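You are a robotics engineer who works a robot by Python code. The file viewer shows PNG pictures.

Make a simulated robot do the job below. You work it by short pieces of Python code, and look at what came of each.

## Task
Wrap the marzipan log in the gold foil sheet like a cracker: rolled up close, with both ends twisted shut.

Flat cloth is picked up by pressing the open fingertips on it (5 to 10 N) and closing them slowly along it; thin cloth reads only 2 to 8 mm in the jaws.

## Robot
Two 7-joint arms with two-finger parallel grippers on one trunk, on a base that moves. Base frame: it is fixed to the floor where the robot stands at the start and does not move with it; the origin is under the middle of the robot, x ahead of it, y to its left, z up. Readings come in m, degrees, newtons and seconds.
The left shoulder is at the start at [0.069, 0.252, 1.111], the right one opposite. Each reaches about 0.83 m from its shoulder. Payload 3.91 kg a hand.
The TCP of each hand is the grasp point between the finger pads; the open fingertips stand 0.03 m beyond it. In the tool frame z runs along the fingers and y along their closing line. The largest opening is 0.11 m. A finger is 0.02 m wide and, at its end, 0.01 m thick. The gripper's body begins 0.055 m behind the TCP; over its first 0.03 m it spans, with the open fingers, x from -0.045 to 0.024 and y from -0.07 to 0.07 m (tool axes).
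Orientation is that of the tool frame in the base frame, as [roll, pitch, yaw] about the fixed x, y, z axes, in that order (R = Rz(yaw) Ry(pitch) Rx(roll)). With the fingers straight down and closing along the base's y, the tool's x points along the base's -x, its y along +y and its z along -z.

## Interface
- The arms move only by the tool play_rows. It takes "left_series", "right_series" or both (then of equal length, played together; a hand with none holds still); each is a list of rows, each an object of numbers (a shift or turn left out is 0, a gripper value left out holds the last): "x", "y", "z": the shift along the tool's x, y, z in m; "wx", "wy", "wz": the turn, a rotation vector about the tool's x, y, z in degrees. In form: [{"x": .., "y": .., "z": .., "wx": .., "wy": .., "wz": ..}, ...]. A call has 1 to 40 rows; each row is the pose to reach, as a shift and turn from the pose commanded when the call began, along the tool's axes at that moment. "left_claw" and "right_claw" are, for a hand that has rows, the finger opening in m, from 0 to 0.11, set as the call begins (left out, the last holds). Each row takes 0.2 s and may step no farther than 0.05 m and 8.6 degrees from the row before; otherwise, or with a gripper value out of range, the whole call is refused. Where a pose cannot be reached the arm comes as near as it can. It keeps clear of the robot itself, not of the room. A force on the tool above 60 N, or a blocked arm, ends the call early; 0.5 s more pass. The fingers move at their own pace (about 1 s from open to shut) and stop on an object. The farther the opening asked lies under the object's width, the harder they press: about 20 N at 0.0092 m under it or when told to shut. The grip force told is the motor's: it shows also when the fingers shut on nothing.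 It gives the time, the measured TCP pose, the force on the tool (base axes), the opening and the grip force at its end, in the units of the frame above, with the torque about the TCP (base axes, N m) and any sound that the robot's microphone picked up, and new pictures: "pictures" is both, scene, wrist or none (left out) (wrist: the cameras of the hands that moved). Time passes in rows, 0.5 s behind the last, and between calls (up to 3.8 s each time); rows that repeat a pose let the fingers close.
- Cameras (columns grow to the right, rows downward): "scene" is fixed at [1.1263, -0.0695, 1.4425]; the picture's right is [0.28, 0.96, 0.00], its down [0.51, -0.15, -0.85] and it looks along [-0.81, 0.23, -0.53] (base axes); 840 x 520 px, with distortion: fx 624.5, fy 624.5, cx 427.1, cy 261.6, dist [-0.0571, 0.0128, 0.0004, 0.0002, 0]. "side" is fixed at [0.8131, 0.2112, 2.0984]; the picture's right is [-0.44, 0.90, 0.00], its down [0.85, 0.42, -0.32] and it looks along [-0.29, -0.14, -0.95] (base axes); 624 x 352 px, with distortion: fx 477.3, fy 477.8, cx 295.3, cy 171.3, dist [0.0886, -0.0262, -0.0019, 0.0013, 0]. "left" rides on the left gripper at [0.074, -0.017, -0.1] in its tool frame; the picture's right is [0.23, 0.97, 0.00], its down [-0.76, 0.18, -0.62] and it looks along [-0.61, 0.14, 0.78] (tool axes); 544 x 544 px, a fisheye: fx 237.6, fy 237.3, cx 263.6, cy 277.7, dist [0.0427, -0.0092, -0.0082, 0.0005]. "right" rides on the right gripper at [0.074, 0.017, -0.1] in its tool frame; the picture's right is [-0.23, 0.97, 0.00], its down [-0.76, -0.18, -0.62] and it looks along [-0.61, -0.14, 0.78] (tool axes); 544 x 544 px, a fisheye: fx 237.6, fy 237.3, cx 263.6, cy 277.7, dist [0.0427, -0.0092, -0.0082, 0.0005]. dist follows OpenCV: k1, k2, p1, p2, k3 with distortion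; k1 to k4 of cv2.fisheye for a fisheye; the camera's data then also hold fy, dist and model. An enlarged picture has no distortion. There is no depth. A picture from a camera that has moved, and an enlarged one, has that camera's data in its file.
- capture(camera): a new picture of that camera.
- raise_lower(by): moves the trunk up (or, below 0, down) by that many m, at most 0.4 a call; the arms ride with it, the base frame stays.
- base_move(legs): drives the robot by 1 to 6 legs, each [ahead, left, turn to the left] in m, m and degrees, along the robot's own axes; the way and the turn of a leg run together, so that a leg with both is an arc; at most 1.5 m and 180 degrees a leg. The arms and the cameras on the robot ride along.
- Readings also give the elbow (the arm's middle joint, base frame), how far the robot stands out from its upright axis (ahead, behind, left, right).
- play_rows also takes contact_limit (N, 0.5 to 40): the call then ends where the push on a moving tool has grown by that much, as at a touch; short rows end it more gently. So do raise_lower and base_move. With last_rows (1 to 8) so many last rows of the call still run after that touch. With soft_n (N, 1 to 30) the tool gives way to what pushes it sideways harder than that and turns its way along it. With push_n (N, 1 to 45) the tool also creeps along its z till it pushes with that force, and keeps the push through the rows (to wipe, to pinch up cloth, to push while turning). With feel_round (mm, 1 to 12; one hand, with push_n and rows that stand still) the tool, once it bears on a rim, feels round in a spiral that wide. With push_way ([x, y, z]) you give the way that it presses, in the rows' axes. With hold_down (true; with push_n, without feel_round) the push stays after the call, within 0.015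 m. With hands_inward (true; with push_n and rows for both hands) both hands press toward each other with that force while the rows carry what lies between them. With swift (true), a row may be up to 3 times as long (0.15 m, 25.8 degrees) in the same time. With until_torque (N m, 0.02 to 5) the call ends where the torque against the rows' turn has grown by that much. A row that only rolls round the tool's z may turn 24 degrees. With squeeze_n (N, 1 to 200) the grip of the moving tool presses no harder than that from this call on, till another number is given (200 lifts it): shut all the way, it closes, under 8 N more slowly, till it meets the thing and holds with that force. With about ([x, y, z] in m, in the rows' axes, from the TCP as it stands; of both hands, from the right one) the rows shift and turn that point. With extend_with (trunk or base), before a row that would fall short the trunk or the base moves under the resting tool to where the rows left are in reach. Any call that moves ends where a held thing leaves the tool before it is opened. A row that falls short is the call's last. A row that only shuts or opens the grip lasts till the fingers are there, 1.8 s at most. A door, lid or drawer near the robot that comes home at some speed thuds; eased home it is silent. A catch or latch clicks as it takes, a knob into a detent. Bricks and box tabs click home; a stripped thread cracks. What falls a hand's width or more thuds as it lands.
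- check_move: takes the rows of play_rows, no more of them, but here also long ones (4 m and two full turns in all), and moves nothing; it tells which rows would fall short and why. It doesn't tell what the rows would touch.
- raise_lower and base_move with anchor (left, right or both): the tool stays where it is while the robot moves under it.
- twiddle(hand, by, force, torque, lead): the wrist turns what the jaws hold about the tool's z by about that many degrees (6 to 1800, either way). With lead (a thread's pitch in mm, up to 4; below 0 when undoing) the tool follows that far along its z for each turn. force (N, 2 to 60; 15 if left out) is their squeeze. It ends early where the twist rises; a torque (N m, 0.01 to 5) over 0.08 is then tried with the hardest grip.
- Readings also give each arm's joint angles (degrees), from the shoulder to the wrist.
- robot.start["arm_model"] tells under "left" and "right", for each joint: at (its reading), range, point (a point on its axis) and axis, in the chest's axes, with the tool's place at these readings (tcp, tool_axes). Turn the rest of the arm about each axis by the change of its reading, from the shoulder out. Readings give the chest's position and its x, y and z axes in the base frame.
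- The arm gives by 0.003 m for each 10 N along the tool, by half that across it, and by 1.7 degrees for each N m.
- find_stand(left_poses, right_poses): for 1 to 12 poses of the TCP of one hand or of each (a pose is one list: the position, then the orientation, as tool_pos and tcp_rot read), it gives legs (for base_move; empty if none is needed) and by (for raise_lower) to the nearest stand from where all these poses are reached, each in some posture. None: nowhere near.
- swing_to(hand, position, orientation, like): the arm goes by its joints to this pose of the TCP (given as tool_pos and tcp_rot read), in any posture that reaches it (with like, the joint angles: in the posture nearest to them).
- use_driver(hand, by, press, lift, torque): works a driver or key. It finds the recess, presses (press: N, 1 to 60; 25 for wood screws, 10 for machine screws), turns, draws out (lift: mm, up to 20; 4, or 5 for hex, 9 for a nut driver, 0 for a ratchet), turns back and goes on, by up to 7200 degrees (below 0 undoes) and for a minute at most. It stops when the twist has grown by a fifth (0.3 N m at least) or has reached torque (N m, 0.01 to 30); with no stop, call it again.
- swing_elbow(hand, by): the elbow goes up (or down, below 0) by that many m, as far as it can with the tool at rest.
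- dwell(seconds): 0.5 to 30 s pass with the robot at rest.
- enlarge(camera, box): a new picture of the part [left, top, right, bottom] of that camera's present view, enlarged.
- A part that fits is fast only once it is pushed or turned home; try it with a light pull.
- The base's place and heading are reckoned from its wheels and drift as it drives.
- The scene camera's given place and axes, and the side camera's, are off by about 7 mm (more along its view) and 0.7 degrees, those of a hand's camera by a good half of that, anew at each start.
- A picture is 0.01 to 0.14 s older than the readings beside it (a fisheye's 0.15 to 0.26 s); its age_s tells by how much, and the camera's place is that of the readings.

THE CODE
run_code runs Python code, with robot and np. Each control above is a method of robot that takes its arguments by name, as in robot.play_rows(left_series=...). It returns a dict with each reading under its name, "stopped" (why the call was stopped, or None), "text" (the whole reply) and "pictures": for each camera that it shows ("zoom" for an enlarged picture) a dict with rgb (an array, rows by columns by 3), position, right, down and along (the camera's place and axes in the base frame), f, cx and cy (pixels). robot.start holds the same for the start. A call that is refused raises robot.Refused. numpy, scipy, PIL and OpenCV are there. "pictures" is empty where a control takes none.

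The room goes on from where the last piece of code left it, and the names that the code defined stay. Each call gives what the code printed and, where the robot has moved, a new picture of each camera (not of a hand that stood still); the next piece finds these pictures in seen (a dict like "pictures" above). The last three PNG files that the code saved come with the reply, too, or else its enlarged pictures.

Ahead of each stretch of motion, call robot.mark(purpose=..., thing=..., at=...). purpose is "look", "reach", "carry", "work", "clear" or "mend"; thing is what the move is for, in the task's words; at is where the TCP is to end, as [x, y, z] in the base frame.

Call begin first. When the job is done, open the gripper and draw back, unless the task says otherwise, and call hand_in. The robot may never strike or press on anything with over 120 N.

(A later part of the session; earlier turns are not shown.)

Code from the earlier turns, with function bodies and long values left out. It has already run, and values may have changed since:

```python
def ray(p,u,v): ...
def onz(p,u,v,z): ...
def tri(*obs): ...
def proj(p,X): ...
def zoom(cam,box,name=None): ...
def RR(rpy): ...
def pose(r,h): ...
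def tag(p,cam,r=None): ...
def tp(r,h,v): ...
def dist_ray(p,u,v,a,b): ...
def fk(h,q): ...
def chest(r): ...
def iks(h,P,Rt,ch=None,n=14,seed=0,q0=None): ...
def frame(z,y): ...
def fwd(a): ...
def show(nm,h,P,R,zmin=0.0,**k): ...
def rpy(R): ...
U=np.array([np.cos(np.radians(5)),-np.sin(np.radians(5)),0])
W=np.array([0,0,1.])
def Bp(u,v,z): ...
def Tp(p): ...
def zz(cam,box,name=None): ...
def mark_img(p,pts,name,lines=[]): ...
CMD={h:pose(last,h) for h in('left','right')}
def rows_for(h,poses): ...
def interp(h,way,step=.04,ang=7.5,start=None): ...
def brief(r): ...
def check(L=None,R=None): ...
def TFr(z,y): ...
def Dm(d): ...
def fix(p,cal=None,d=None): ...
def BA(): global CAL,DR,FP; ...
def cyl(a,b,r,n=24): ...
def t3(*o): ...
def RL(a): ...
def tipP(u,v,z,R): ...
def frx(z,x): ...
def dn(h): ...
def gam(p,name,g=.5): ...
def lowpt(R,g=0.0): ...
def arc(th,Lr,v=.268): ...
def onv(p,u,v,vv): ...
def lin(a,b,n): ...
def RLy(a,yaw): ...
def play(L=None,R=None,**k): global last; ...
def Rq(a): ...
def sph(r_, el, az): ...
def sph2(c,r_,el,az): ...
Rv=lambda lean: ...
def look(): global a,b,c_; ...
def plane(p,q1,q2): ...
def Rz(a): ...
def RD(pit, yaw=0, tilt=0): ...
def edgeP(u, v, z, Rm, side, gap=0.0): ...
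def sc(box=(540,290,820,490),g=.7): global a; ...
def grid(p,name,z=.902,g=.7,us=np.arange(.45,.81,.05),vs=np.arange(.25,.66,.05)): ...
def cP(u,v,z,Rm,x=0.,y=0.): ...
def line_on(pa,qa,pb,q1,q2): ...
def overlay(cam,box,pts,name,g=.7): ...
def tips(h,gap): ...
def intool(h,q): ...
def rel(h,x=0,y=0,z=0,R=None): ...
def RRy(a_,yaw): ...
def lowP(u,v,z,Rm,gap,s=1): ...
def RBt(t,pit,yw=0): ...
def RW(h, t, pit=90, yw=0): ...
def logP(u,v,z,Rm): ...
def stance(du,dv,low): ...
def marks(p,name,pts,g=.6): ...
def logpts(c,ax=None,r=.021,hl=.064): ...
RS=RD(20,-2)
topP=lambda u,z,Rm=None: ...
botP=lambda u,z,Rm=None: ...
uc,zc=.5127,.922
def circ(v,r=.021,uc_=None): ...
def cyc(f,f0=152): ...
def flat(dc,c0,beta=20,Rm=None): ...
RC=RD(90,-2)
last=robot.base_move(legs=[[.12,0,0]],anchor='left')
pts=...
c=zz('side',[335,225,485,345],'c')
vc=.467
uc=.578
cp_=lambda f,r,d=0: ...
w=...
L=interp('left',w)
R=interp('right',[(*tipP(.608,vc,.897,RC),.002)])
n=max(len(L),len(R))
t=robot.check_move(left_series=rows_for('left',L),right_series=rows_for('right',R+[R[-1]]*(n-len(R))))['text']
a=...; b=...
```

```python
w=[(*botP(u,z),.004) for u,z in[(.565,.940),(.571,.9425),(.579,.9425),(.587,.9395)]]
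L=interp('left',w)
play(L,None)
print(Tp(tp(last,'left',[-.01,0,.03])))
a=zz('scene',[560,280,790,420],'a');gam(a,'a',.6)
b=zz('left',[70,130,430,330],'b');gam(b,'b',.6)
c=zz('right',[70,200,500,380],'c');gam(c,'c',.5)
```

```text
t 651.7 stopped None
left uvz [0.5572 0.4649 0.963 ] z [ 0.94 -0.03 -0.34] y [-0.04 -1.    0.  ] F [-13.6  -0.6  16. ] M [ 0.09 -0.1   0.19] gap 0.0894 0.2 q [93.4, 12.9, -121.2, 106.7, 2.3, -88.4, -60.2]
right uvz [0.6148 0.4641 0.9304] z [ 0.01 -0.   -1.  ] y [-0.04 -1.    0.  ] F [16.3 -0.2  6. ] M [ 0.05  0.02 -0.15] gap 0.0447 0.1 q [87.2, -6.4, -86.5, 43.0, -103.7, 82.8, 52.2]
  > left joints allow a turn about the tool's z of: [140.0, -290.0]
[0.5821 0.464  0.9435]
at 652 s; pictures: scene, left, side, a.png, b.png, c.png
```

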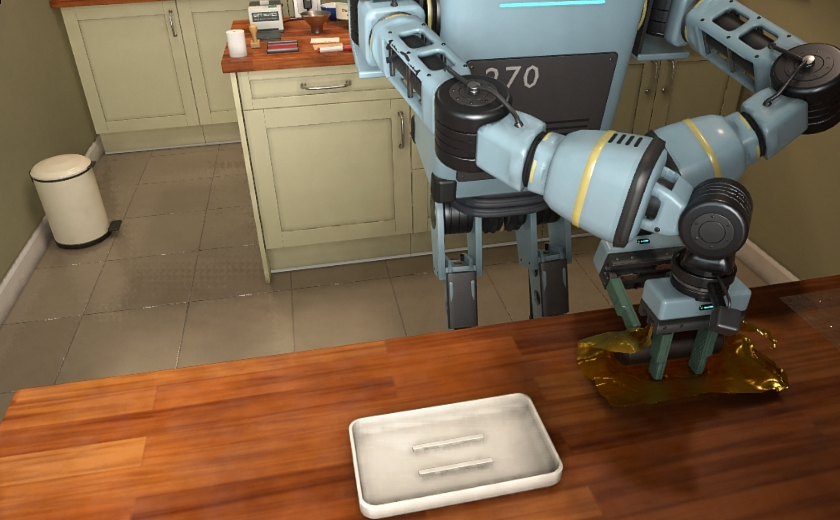

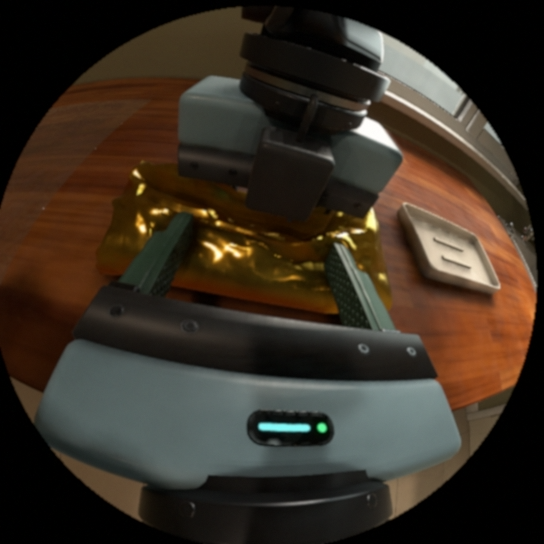

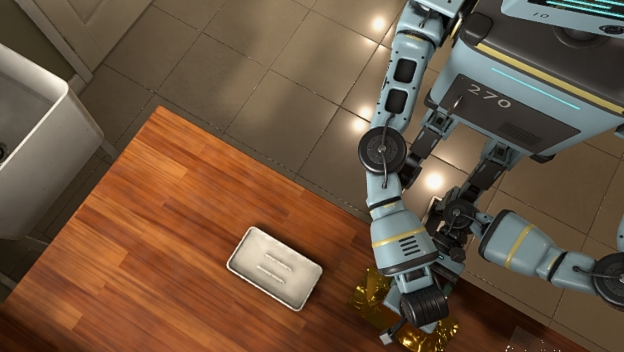

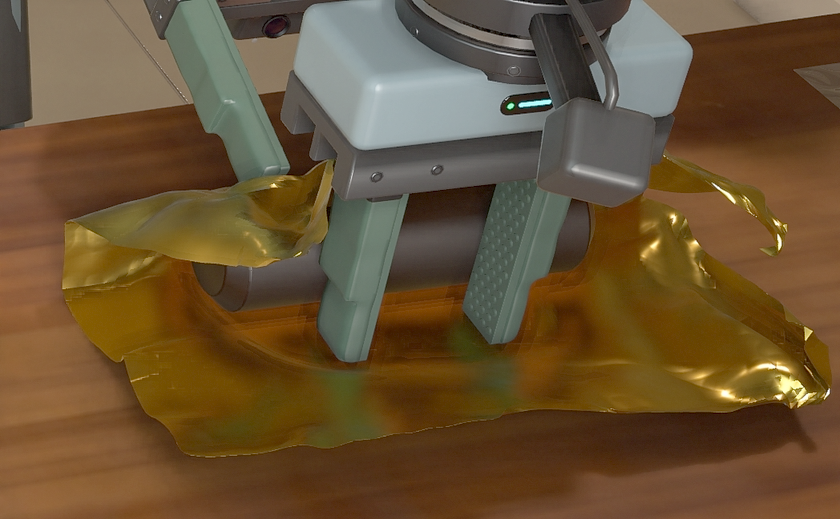

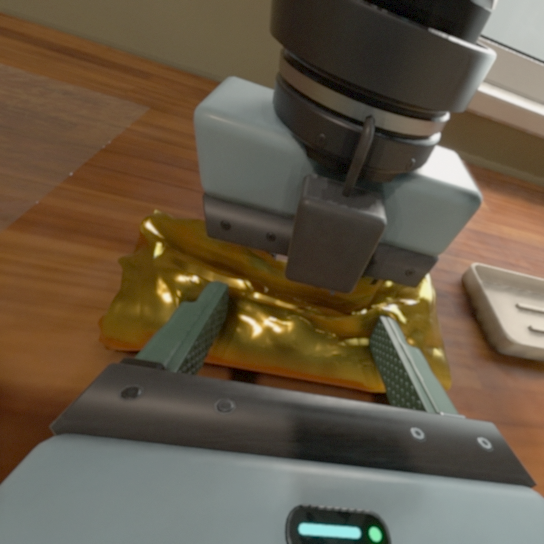

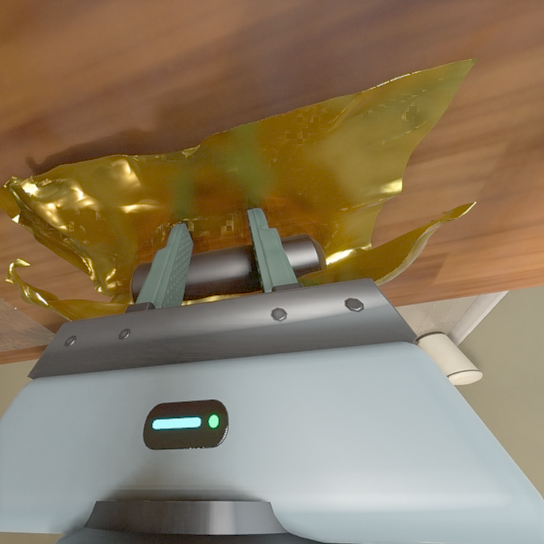

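```python
robot.mark(purpose='work',thing='marzipan log (roll it up in the foil)',at=list(botP(.603,.9405)[0]))
R=interp('right',[(*tipP(.614,vc,.905,RC),.005),(*tipP(.63,vc,.912,RC),.006),(*tipP(.645,vc,.935,RC),.012),(*tipP(.645,vc,.975,RC),.015)])
L=interp('left',[(*botP(.586,.9412),.001)]);L+=[L[-1]]*(3-len(L))
L+=interp('left',[(*botP(.603,.9405),.004)],start=L[-1])
n=max(len(L),len(R))
t=robot.check_move(left_series=rows_for('left',L+[L[-1]]*(n-len(L))),right_series=rows_for('right',R+[R[-1]]*(n-len(R))))['text'];print(n,t[:400])
if t.startswith('every'):
    play(L,R)
    print(Tp(tp(last,'left',[-.01,0,.03])))
    a=zz('scene',[560,280,790,420],'a');marks(a,'a',logpts(Bp(.596,.467,.922)))
    c=zz('right',[120,160,400,340],'c');gam(c,'c',.5)
```

```text
11 every row is in reach
t 654.5 stopped None
left uvz [0.5795 0.4659 0.9611] z [ 0.94 -0.03 -0.33] y [-0.04 -1.   -0.  ] F [ 0.  -0.3  4.6] M [ 0.14 -0.12 -0.03] gap 0.0896 0.1 q [93.7, 12.9, -120.8, 103.0, 2.6, -84.5, -60.9]
right uvz [0.6469 0.4669 1.006 ] z [-0. -0. -1.] y [-0.03 -1.    0.  ] F [-0.3  0.3 -1. ] M [-0.    0.01  0.03] gap 0.0448 0.1 q [95.1, -13.9, -83.5, 26.0, -100.0, 88.0, 41.7]
  > left joints allow a turn about the tool's z of: [140.0, -290.0]
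  > right joints allow a turn about the tool's z of: [130.0, -210.0]
[0.6044 0.4651 0.9417]
at 655 s; pictures: scene, right, left, side, a.png, c.png
```

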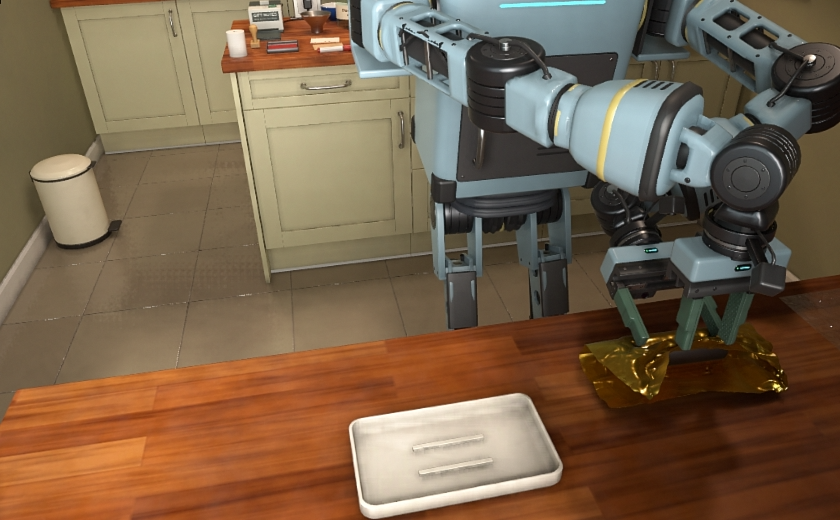

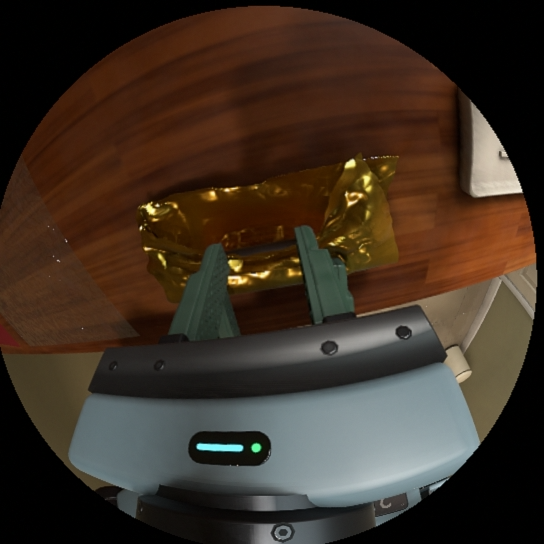

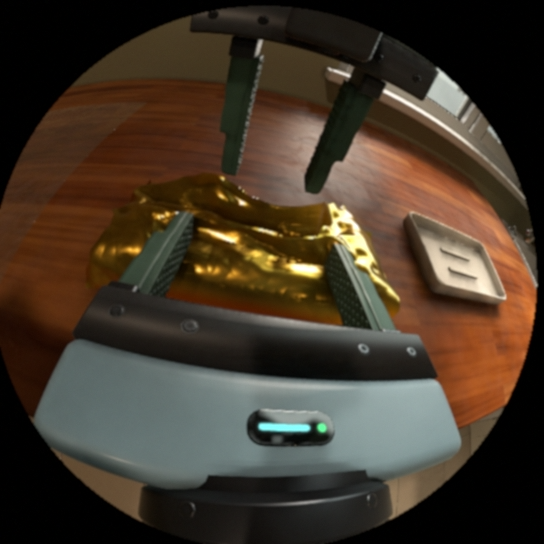

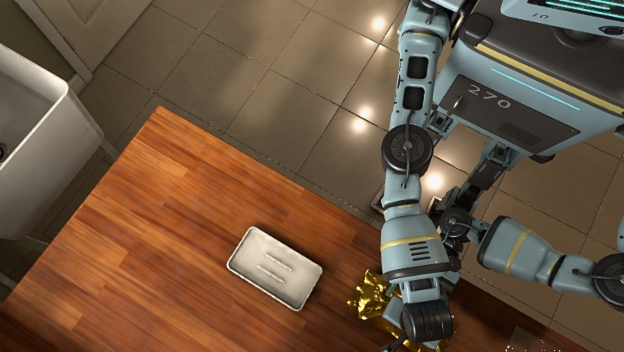

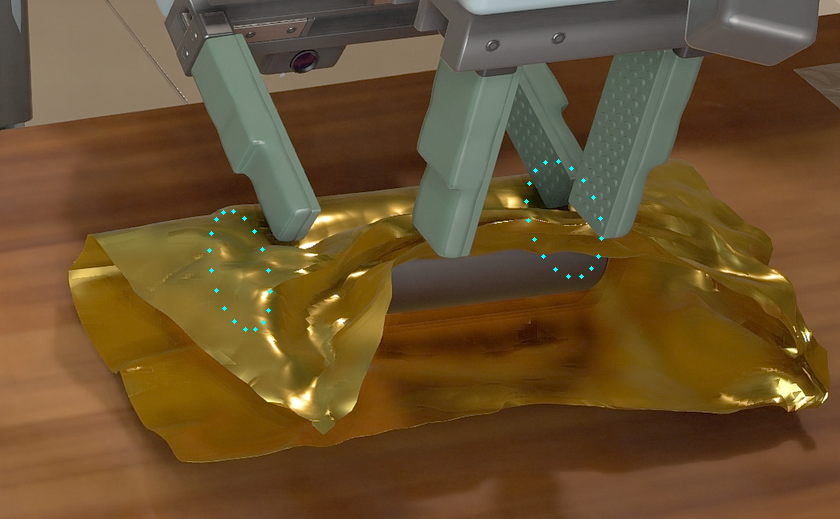

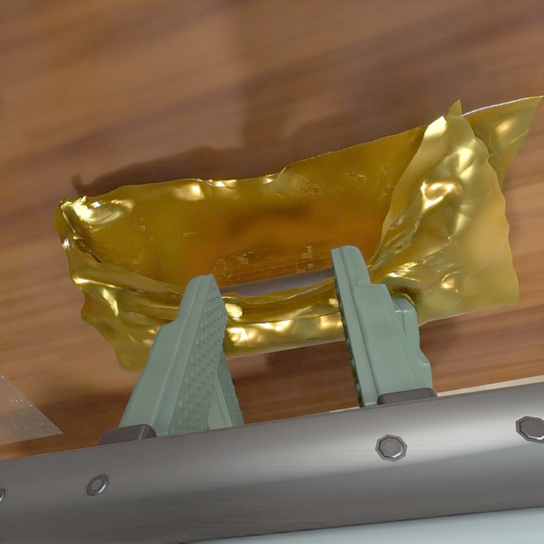

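```python
print('corner',t3((a,325,432),(c,458,102)))
print('edge r',t3((a,388,265),(c,372,268)))
print('C',t3((a,180,460),(c,541,97)))
print('tube r',t3((a,88,235),(c,518,301)))
a2=zz('scene',[690,315,800,405],'a');gam(a2,'a',.55)
c2=zz('right',[125,180,260,315],'c');gam(c2,'c',.5)
b2=zz('left',[80,160,410,330],'b');gam(b2,'b',.55)
```

```text
corner (array([0.6842, 0.3847, 0.9334]), [0.0003, 0.0003])
edge r (array([0.6357, 0.4286, 0.9556]), [0.0019, 0.0019])
C (array([0.6721, 0.3445, 0.9169]), [0.0012, 0.0012])
tube r (array([0.5793, 0.3515, 0.9342]), [0.0001, 0.0001])
at 655 s; pictures: a.png, c.png, b.png
```

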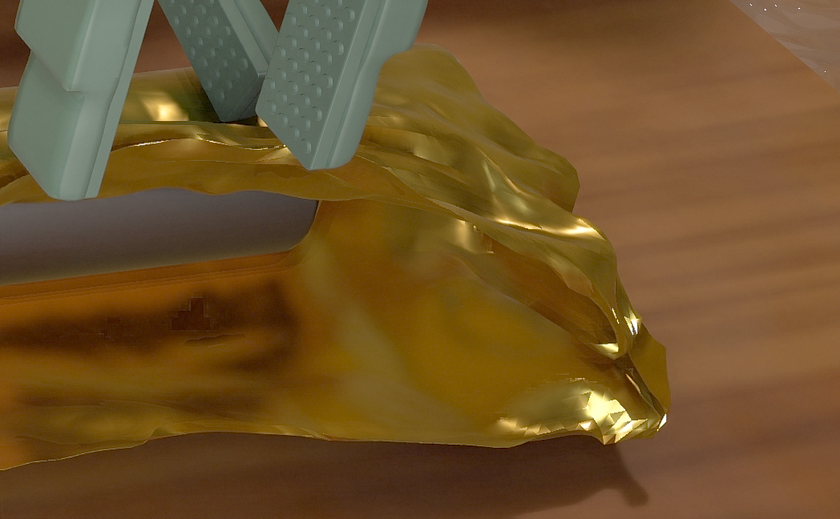

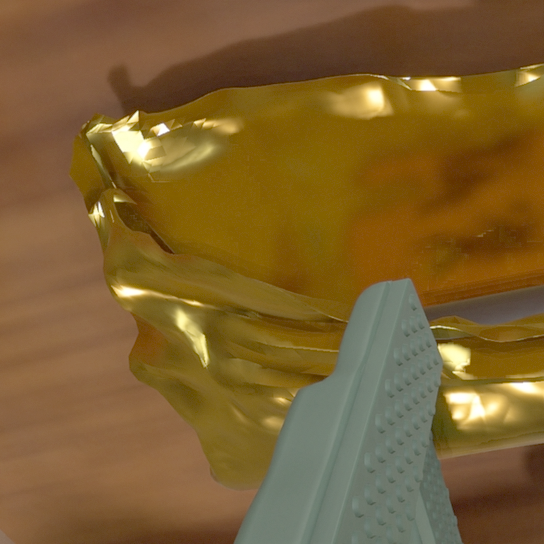

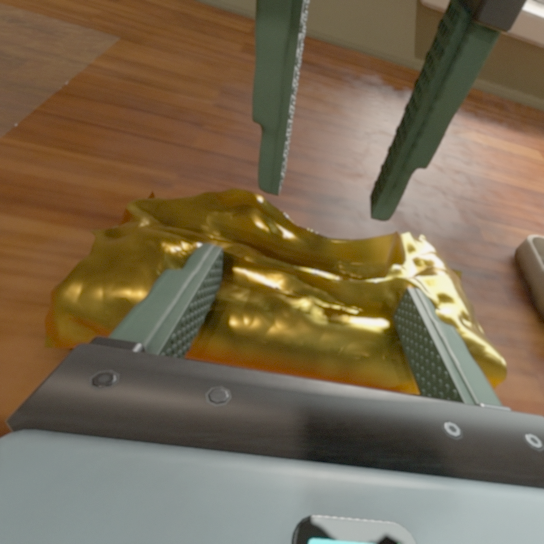

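```python
uc=.596
nP=lambda u,z,v=None: cP(u,vc if v is None else v,z,RC,-.01,0)
robot.mark(purpose='work',thing='gold foil sheet (tuck its edge down the front of the log)',at=list(nP(.619,.906)[0]))
R=interp('right',[(*nP(.618,.968),.008),(*nP(.617,.945),.007),(*nP(.618,.93),.005),(*nP(.6185,.906),.005)])
L=interp('left',[(*botP(.603,.938),.002)])
n=max(len(L),len(R))
t=robot.check_move(left_series=rows_for('left',L+[L[-1]]*(n-len(L))),right_series=rows_for('right',R+[R[-1]]*(n-len(R))))['text'];print(n,t[:400])
if t.startswith('every'):
    play(L,R,right_claw=.06)
    print(Tp(tp(last,'left',[-.01,0,.03])),Tp(tp(last,'right',[-.01,0,.03])))
    a=zz('scene',[560,280,800,425],'a');marks(a,'a',logpts(Bp(.596,.467,.922)))
```

```text
16 every row is in reach
t 658.5 stopped None
left uvz [0.5796 0.4665 0.9618] z [ 0.94 -0.03 -0.33] y [-0.04 -1.   -0.  ] F [ 1.2 -1.   7.3] M [ 0.11 -0.15  0.  ] gap 0.0896 0.1 q [93.6, 12.9, -120.9, 102.8, 2.2, -84.5, -60.9]
right uvz [0.631  0.4658 0.9356] z [-0. -0. -1.] y [-0.03 -1.    0.  ] F [-0.2 -1.   0.4] M [ 0.   -0.01  0.03] gap 0.0599 0.0 q [88.5, -11.0, -86.2, 32.3, -102.2, 82.6, 45.7]
  > left joints allow a turn about the tool's z of: [140.0, -290.0]
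  > right joints allow a turn about the tool's z of: [120.0, -210.0]
[0.6047 0.4656 0.9425] [0.621  0.466  0.9056]
at 658 s; pictures: scene, right, side, a.png
```

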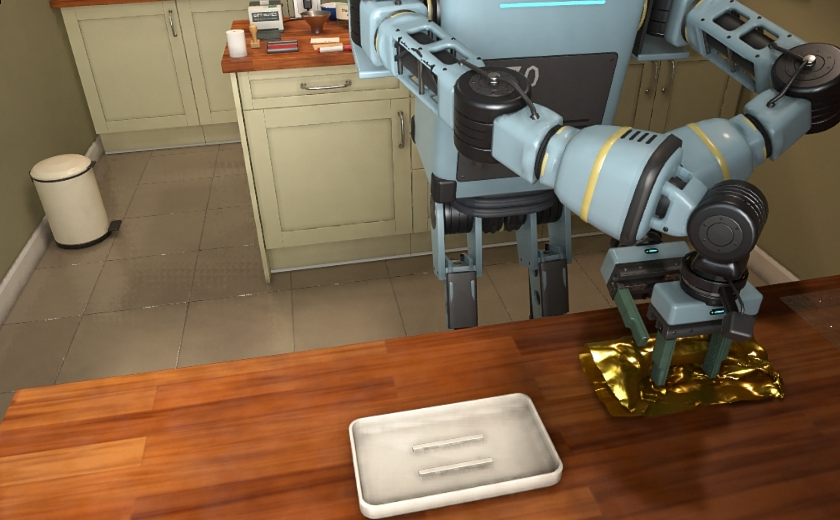

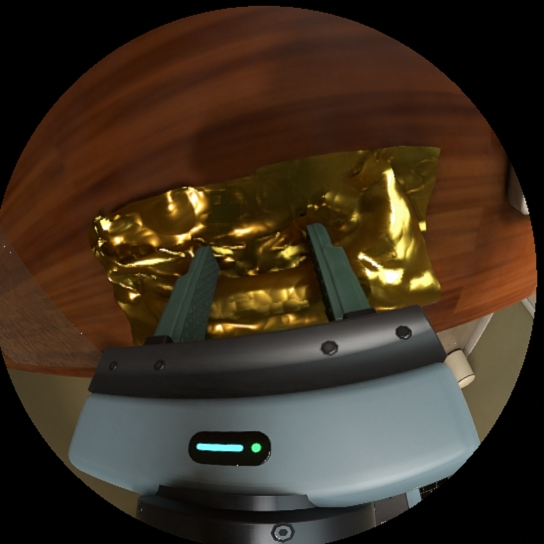

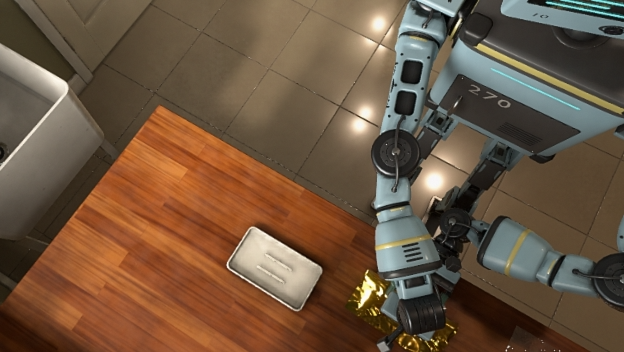

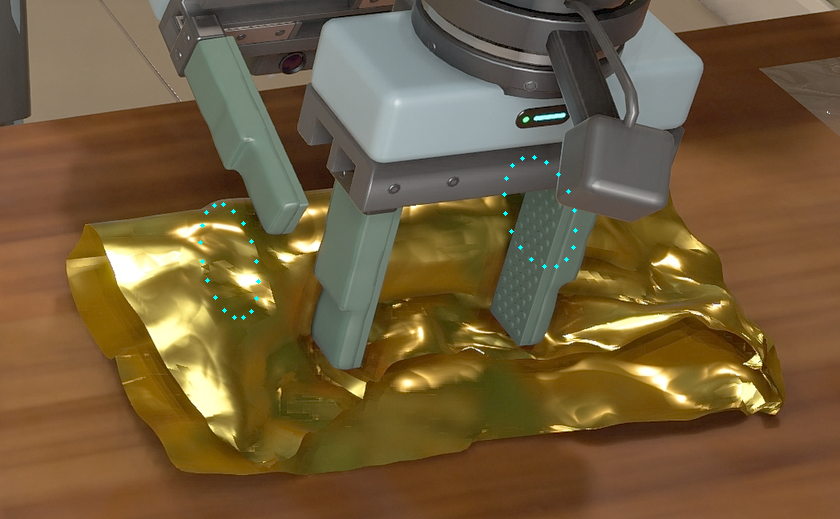

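```python
robot.mark(purpose='work',thing='marzipan log (roll it up in the foil)',at=list(botP(.6845,.9236)[0]))
RH=RD(85,-30)
R=interp('right',[(*nP(.625,.915),.01),(*nP(.63,.965),.018),(*tipP(.62,.29,1.0,RH),.035)])
L=[CMD['left']]*7+interp('left',[(*botP(.6845,.9236),.007)])
n=max(len(L),len(R))
t=robot.check_move(left_series=rows_for('left',L+[L[-1]]*(n-len(L))),right_series=rows_for('right',R+[R[-1]]*(n-len(R))))['text'];print(n,len(R),t[:400])
if t.startswith('every'):
    play(L,R)
    print(Tp(tp(last,'left',[-.01,0,.03])))
    a=zz('scene',[570,290,810,435],'a');marks(a,'a',logpts(Bp(.638,.466,.923)))
    b=zz('side',[335,245,475,351],'b');marks(b,'b',logpts(Bp(.638,.466,.923)))
```

```text
19 11 every row is in reach
t 662.7 stopped None
left uvz [0.6612 0.4682 0.9469] z [ 0.94 -0.03 -0.34] y [-0.03 -1.    0.  ] F [ 1.8 -1.3 12.1] M [0.03 0.22 0.02] gap 0.0897 0.0 q [93.1, 10.1, -120.1, 84.9, 3.9, -69.1, -62.2]
right uvz [0.619  0.2886 1.0267] z [ 0.07 -0.04 -1.  ] y [-0.5  -0.87 -0.  ] F [ 0.2 -0.7 -0.4] M [-0.01 -0.05  0.03] gap 0.0599 0.1 q [94.0, 24.3, -81.8, 76.6, -102.9, 92.3, 81.2]
  > left joints allow a turn about the tool's z of: [130.0, -280.0]
  > right joints allow a turn about the tool's z of: [90.0, -250.0]
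[0.6861 0.4674 0.9274]
at 663 s; pictures: scene, right, left, side, a.png, b.png
```

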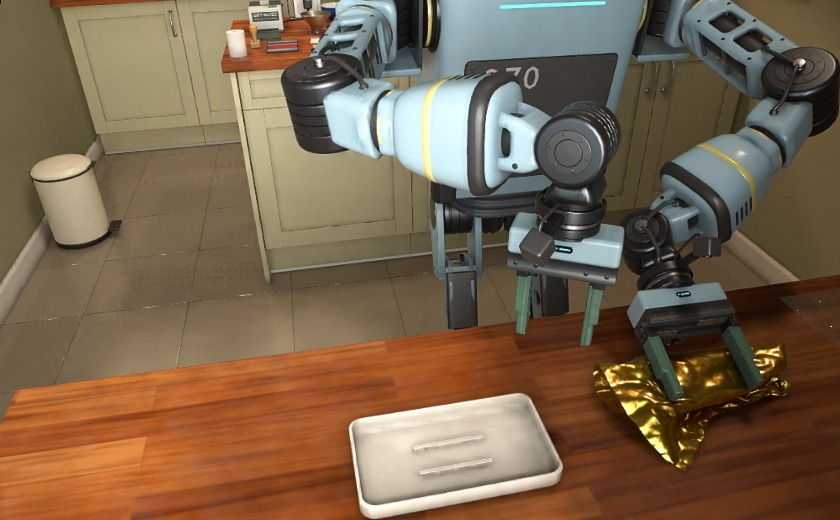

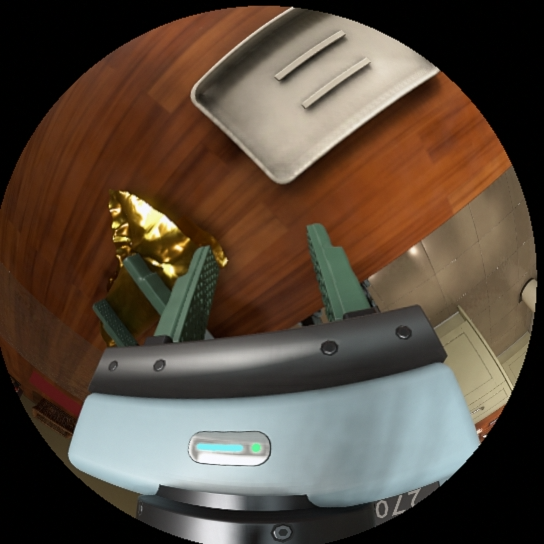

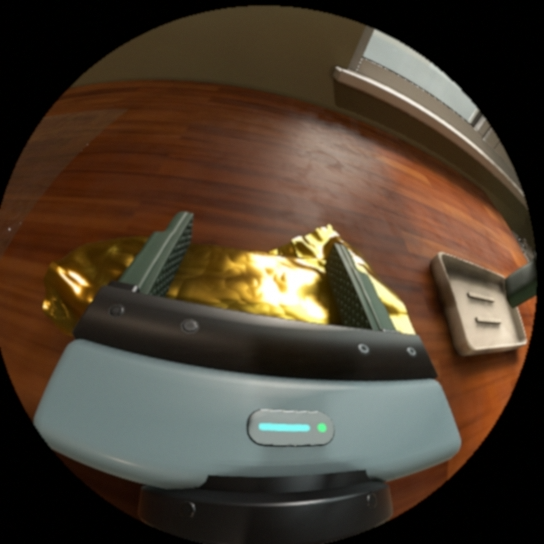

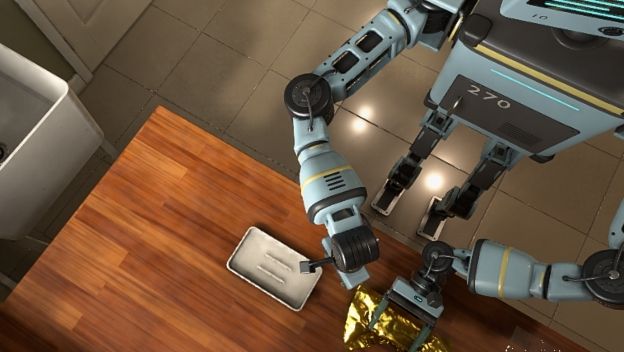

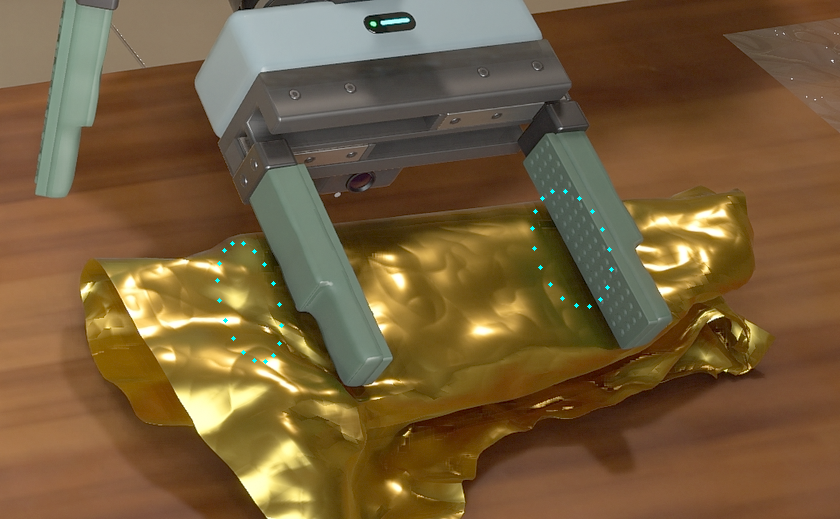

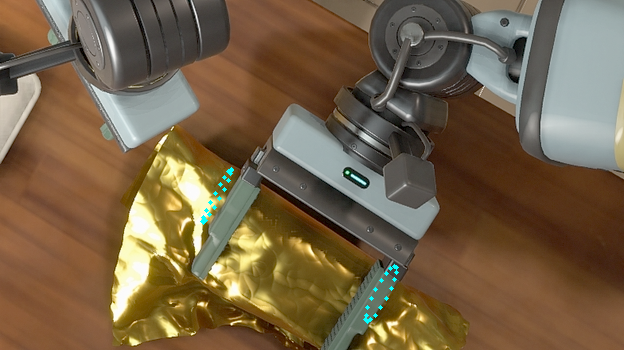

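```python
a=zz('scene',[580,330,810,480],'a');grid(a,'a',z=.903,us=np.arange(.6,.8,.05),vs=np.arange(.35,.62,.05),g=.55)
b=zz('scene',[670,365,800,445],'b');gam(b,'b',.45)
c=zz('right',[70,160,260,350],'c');gam(c,'c',.5)
```

```text
at 663 s; pictures: a.png, b.png, c.png
```

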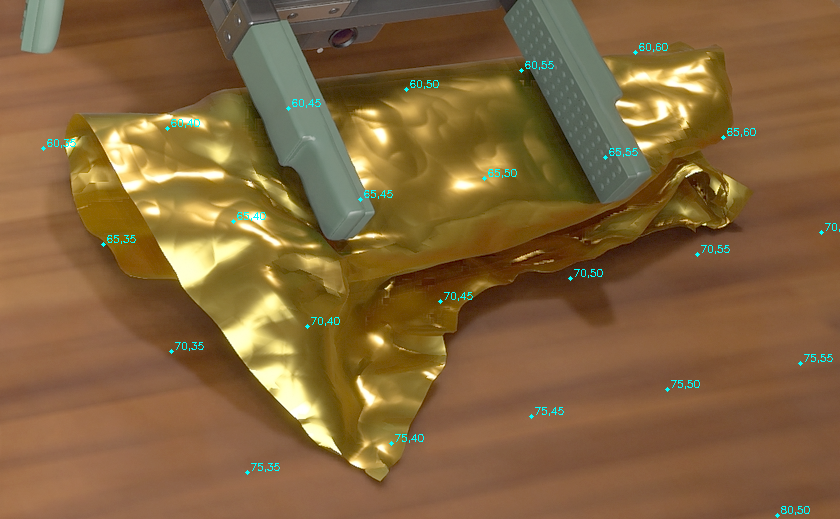

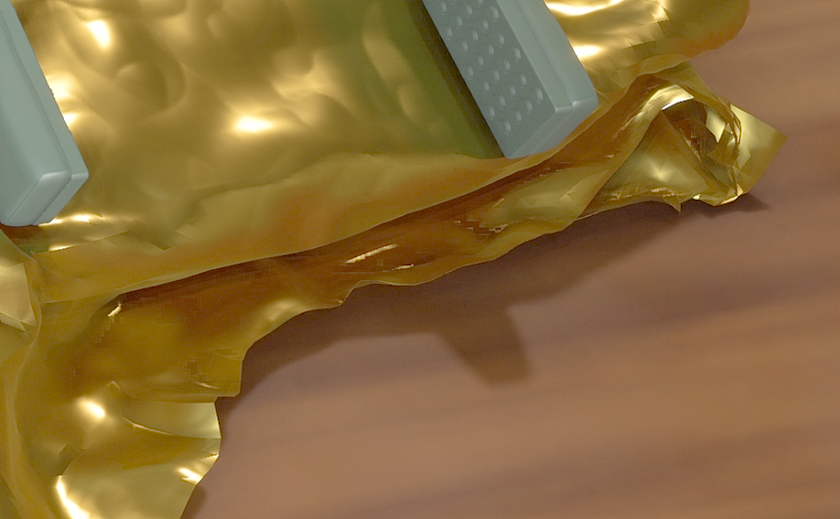

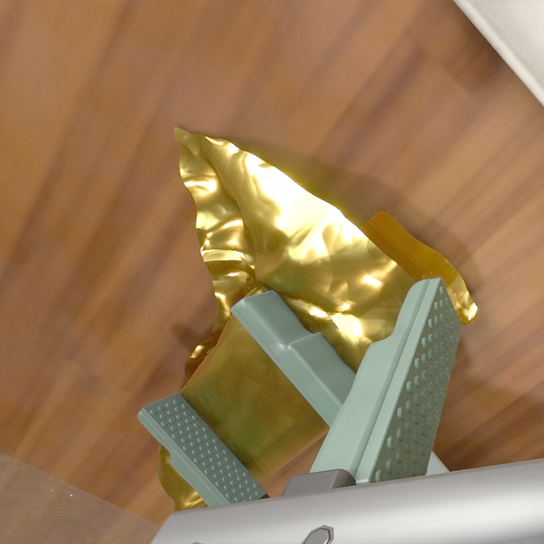

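```python
robot.mark(purpose='mend',thing='marzipan log (roll back to take up the slack)',at=list(botP(.596,.939)[0]))
L=interp('left',[(*botP(.603,.938),.007),(*botP(.596,.939),.005)])
play(L,None)
print(Tp(tp(last,'left',[-.01,0,.03])))
a=zz('scene',[560,290,810,450],'a');marks(a,'a',logpts(Bp(.592,.466,.923)))
b=zz('side',[335,245,475,351],'b');marks(b,'b',logpts(Bp(.592,.466,.923)))
c=zz('right',[70,160,260,350],'c');gam(c,'c',.5)
```

```text
t 666.0 stopped None
left uvz [0.5742 0.4673 0.9608] z [ 0.94 -0.03 -0.33] y [-0.03 -1.   -0.  ] F [1.8 0.6 6.5] M [ 0.13 -0.15  0.01] gap 0.0898 0.1 q [93.7, 13.0, -121.1, 104.2, 2.4, -85.7, -60.6]
right uvz [0.6203 0.2888 1.0285] z [ 0.07 -0.04 -1.  ] y [-0.5  -0.87 -0.  ] F [0.4 0.  0.1] M [ 0.02  0.   -0.04] gap 0.0599 0.1 q [93.9, 24.3, -81.8, 76.5, -102.8, 92.3, 81.1]
  > left joints allow a turn about the tool's z of: [140.0, -290.0]
[0.5991 0.4665 0.9414]
at 668 s; pictures: scene, left, side, a.png, b.png, c.png
```

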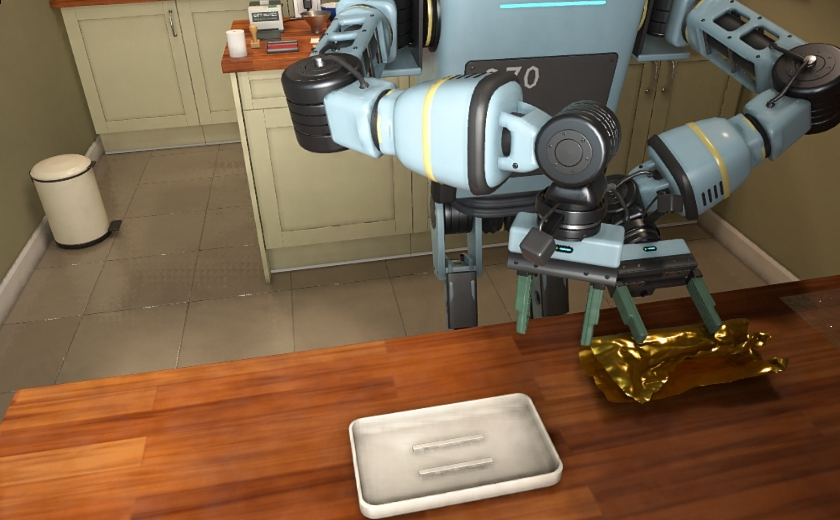

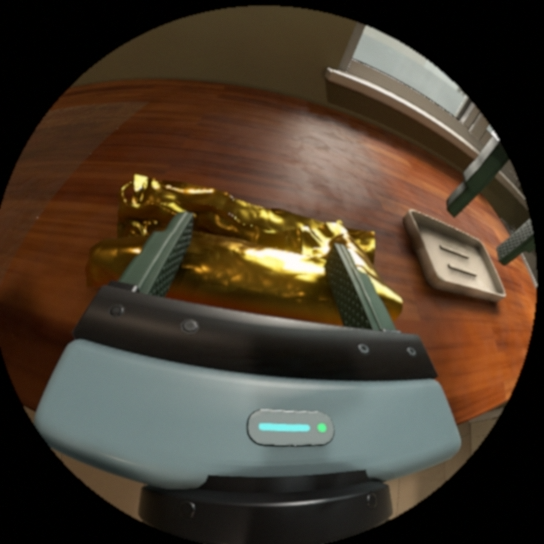

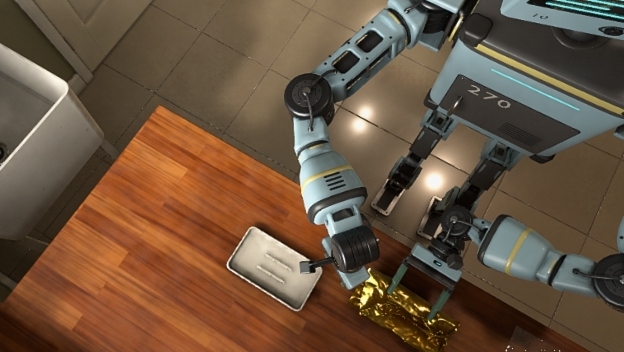

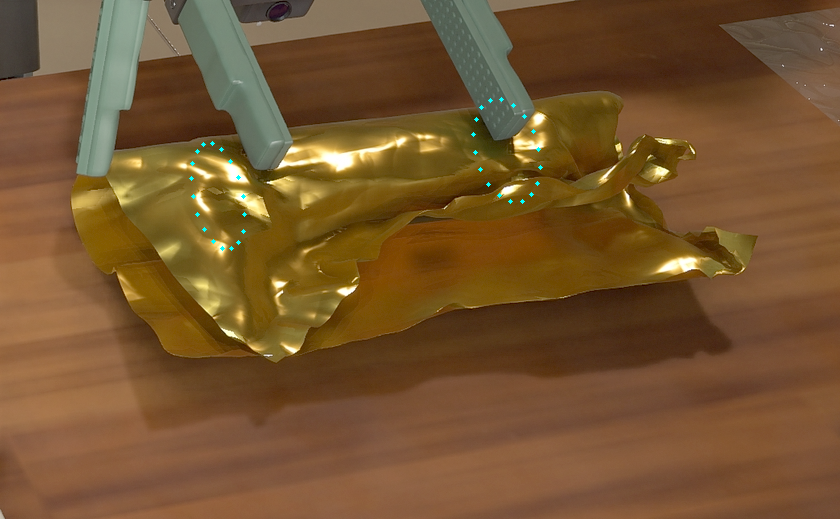

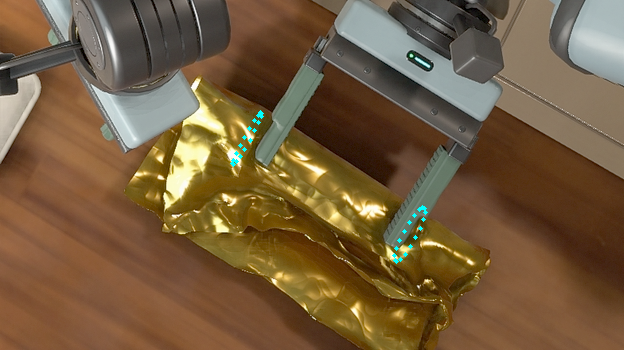

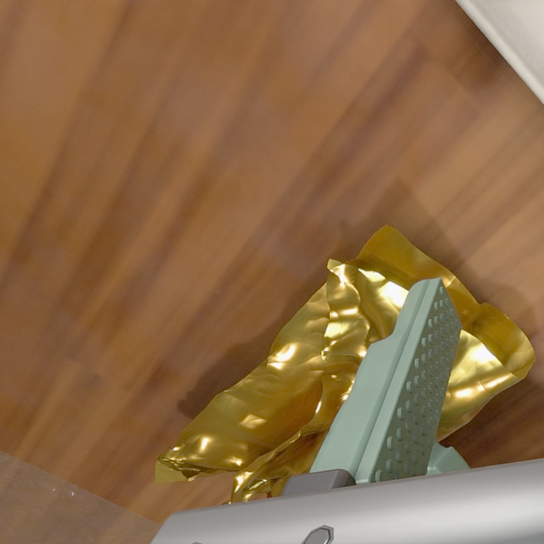

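```python
print('C',t3((a,165,352),(b,124,190),(c,387,225)))
print('inner corner',t3((a,277,361),(b,163,232),(c,329,261)))
print('D',t3((a,742,273),(c,157,481)))
print('A',t3((a,695,152),(b,440,345)))
for q in [(300,352),(450,307),(600,291)]:
    for z in(.925,.935,.945):
        X=onz(fix(a),*q,z);print(q,z,Tp(X),np.round(np.array(proj(fix(b),X)).ravel()),np.round(np.array(proj(fix(c),X)).ravel()))
for q in [(357,262),(420,213),(530,209)]:
    for z in(.93,.94,.95):
        X=onz(fix(a),*q,z);print('in',q,z,Tp(X),np.round(np.array(proj(fix(b),X)).ravel()))
```

```text
C (array([0.6676, 0.3439, 0.9259]), [0.002, 0.0012, 0.0026])
inner corner (array([0.677 , 0.3819, 0.9221]), [0.0008, 0.0024, 0.003])
D (array([0.669 , 0.5813, 0.928 ]), [0.0099, 0.0099])
A (array([0.649 , 0.5667, 0.9603]), [0.0042, 0.0042])
(300, 352) 0.925 [0.6781 0.3893 0.925 ] [175. 237.] [313. 266.]
(300, 352) 0.935 [0.6867 0.3824 0.935 ] [162. 242.] [295. 253.]
(300, 352) 0.945 [0.6953 0.3755 0.945 ] [149. 247.] [274. 238.]
(450, 307) 0.925 [0.6694 0.4547 0.925 ] [264. 276.] [262. 353.]
(450, 307) 0.935 [0.6782 0.4465 0.935 ] [250. 281.] [244. 345.]
(450, 307) 0.945 [0.6869 0.4384 0.945 ] [236. 286.] [223. 336.]
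(600, 291) 0.925 [0.6741 0.5137 0.925 ] [337. 329.] [205. 403.]
(600, 291) 0.935 [0.6827 0.5045 0.935 ] [323. 333.] [186. 398.]
(600, 291) 0.945 [0.6914 0.4952 0.945 ] [308. 337.] [164. 392.]
in (357, 262) 0.93 [0.6448 0.4302 0.93  ] [250. 225.]
in (357, 262) 0.94 [0.6542 0.4225 0.94  ] [236. 231.]
in (357, 262) 0.95 [0.6635 0.4148 0.95  ] [222. 236.]
in (420, 213) 0.93 [0.6253 0.4686 0.93  ] [312. 230.]
in (420, 213) 0.94 [0.635  0.4601 0.94  ] [298. 235.]
in (420, 213) 0.95 [0.6447 0.4516 0.95  ] [283. 241.]
in (530, 209) 0.93 [0.6325 0.5113 0.93  ] [363. 272.]
in (530, 209) 0.94 [0.6421 0.502  0.94  ] [348. 277.]
in (530, 209) 0.95 [0.6517 0.4927 0.95  ] [332. 282.]
at 668 s; pictures: none, as the robot has not moved
```

```python
robot.mark(purpose='reach',thing='gold foil sheet (its far flap)',at=list(nP(.616,.916)[0]))
cl=CMD['left']
last=robot.base_move(legs=[[.05,0,0]],anchor='left');brief(last);print(last['robot x, y, heading'])
CMD['right']=pose(last,'right')
print(Tp(cl[0]),Tp(pose(last,'left')[0]),Tp(tp(last,'left',[-.01,0,.03])))
a=zz('scene',[560,290,810,450],'a');marks(a,'a',logpts(Bp(.592,.466,.923))+[('f',tp(last,'left',[x,y,.03])) for x in(-.01,.01) for y in(-.045,.045)])
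```

```text
t 669.3 stopped None
left uvz [0.5755 0.4668 0.9604] z [ 0.94 -0.03 -0.33] y [-0.03 -1.   -0.  ] F [1.2 2.  6.3] M [ 0.11 -0.11  0.04] gap 0.0898 0.4 q [92.9, 12.5, -122.5, 112.5, 1.4, -95.0, -59.0]
right uvz [0.6705 0.2877 1.027 ] z [ 0.07 -0.04 -1.  ] y [-0.5  -0.87 -0.  ] F [-0.3 -0.1 -0.6] M [-0.01 -0.02  0.01] gap 0.0599 0.1 q [94.0, 24.3, -81.8, 76.6, -102.8, 92.4, 81.2]
[0.1475, 0.4255, -4.7]
[0.5712 0.4679 0.9587] [0.5755 0.4668 0.9604] [0.6005 0.4661 0.941 ]
at 670 s; pictures: scene, right, side, a.png
```

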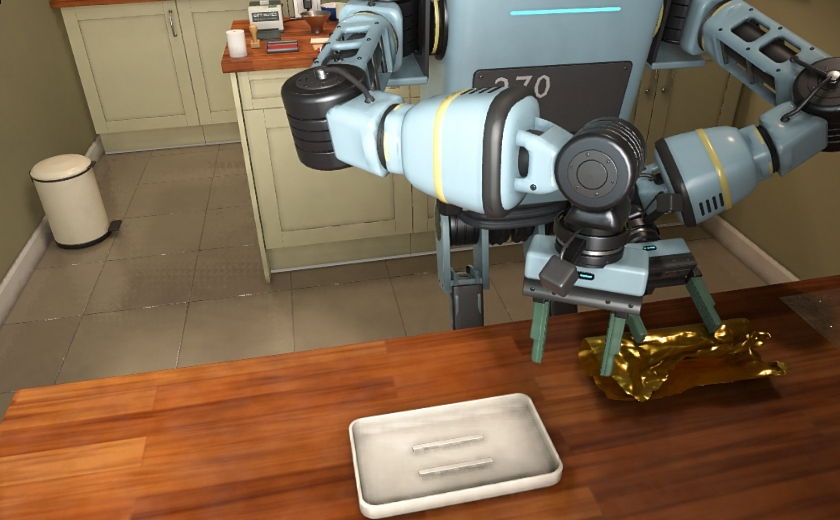

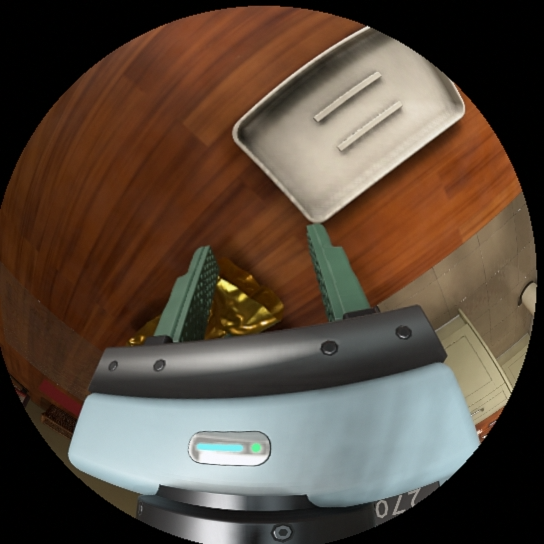

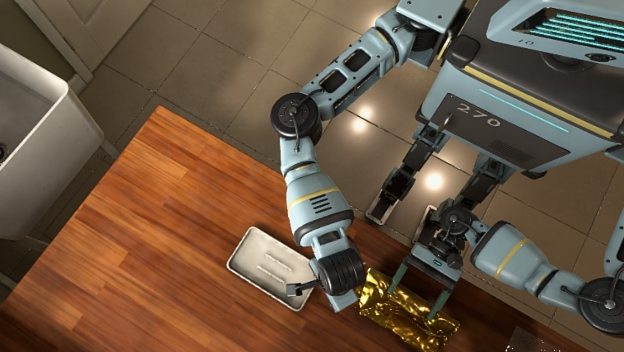

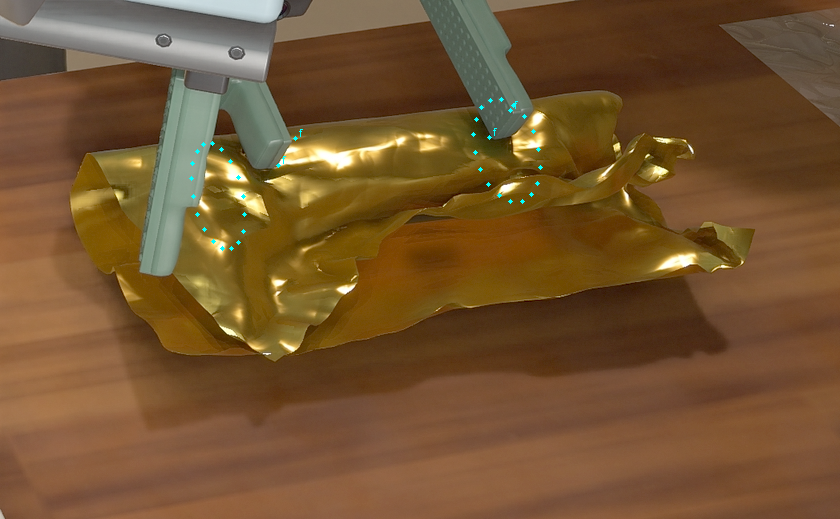

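```python
p_,R_=pose(last,'left');CMD['left']=(p_-W*.003-U*.0005,RS)
vc=.466
R=interp('right',[(*nP(.635,.975,.40),.03),(*nP(.619,.968),.025),(*nP(.616,.945),.008),(*nP(.6145,.93),.006),(*nP(.6145,.915),.005)])
R2=interp('right',[(*nP(.619,.925),.01),(*nP(.635,.955),.015),(*nP(.675,.955),.02),(*nP(.684,.935),.015),(*nP(.684,.905),.012)],start=R[-1])
t=robot.check_move(right_series=rows_for('right',R+R2))['text'];print(len(R),len(R2),t[:400])
if t.startswith('every'):
    robot.mark(purpose='work',thing='gold foil sheet (tuck the inner flap)',at=list(nP(.6145,.915)[0]))
    play(None,R,right_claw=.1)
    a=zz('scene',[560,290,810,450],'a');gam(a,'a',.6)
    c=zz('right',[70,120,470,360],'c');gam(c,'c',.55)
```

```text
16 12 every row is in reach
t 673.5 stopped None
left uvz [0.5739 0.4658 0.9609] z [ 0.94 -0.03 -0.33] y [-0.03 -1.   -0.  ] F [ 1.3 -0.3  0.3] M [ 0.04 -0.03  0.  ] gap 0.0898 0.0 q [92.9, 12.5, -122.5, 112.5, 1.4, -95.0, -59.0]
right uvz [0.6238 0.4672 0.9459] z [ 0.  0. -1.] y [-0.04 -1.   -0.  ] F [ 1.1  0.1 -0.1] M [-0.01  0.01 -0.02] gap 0.0999 0.2 q [87.7, 0.6, -86.8, 62.2, -103.8, 86.1, 63.8]
  > right joints allow a turn about the tool's z of: [110.0, -230.0]
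at 674 s; pictures: scene, right, side, a.png, c.png
```

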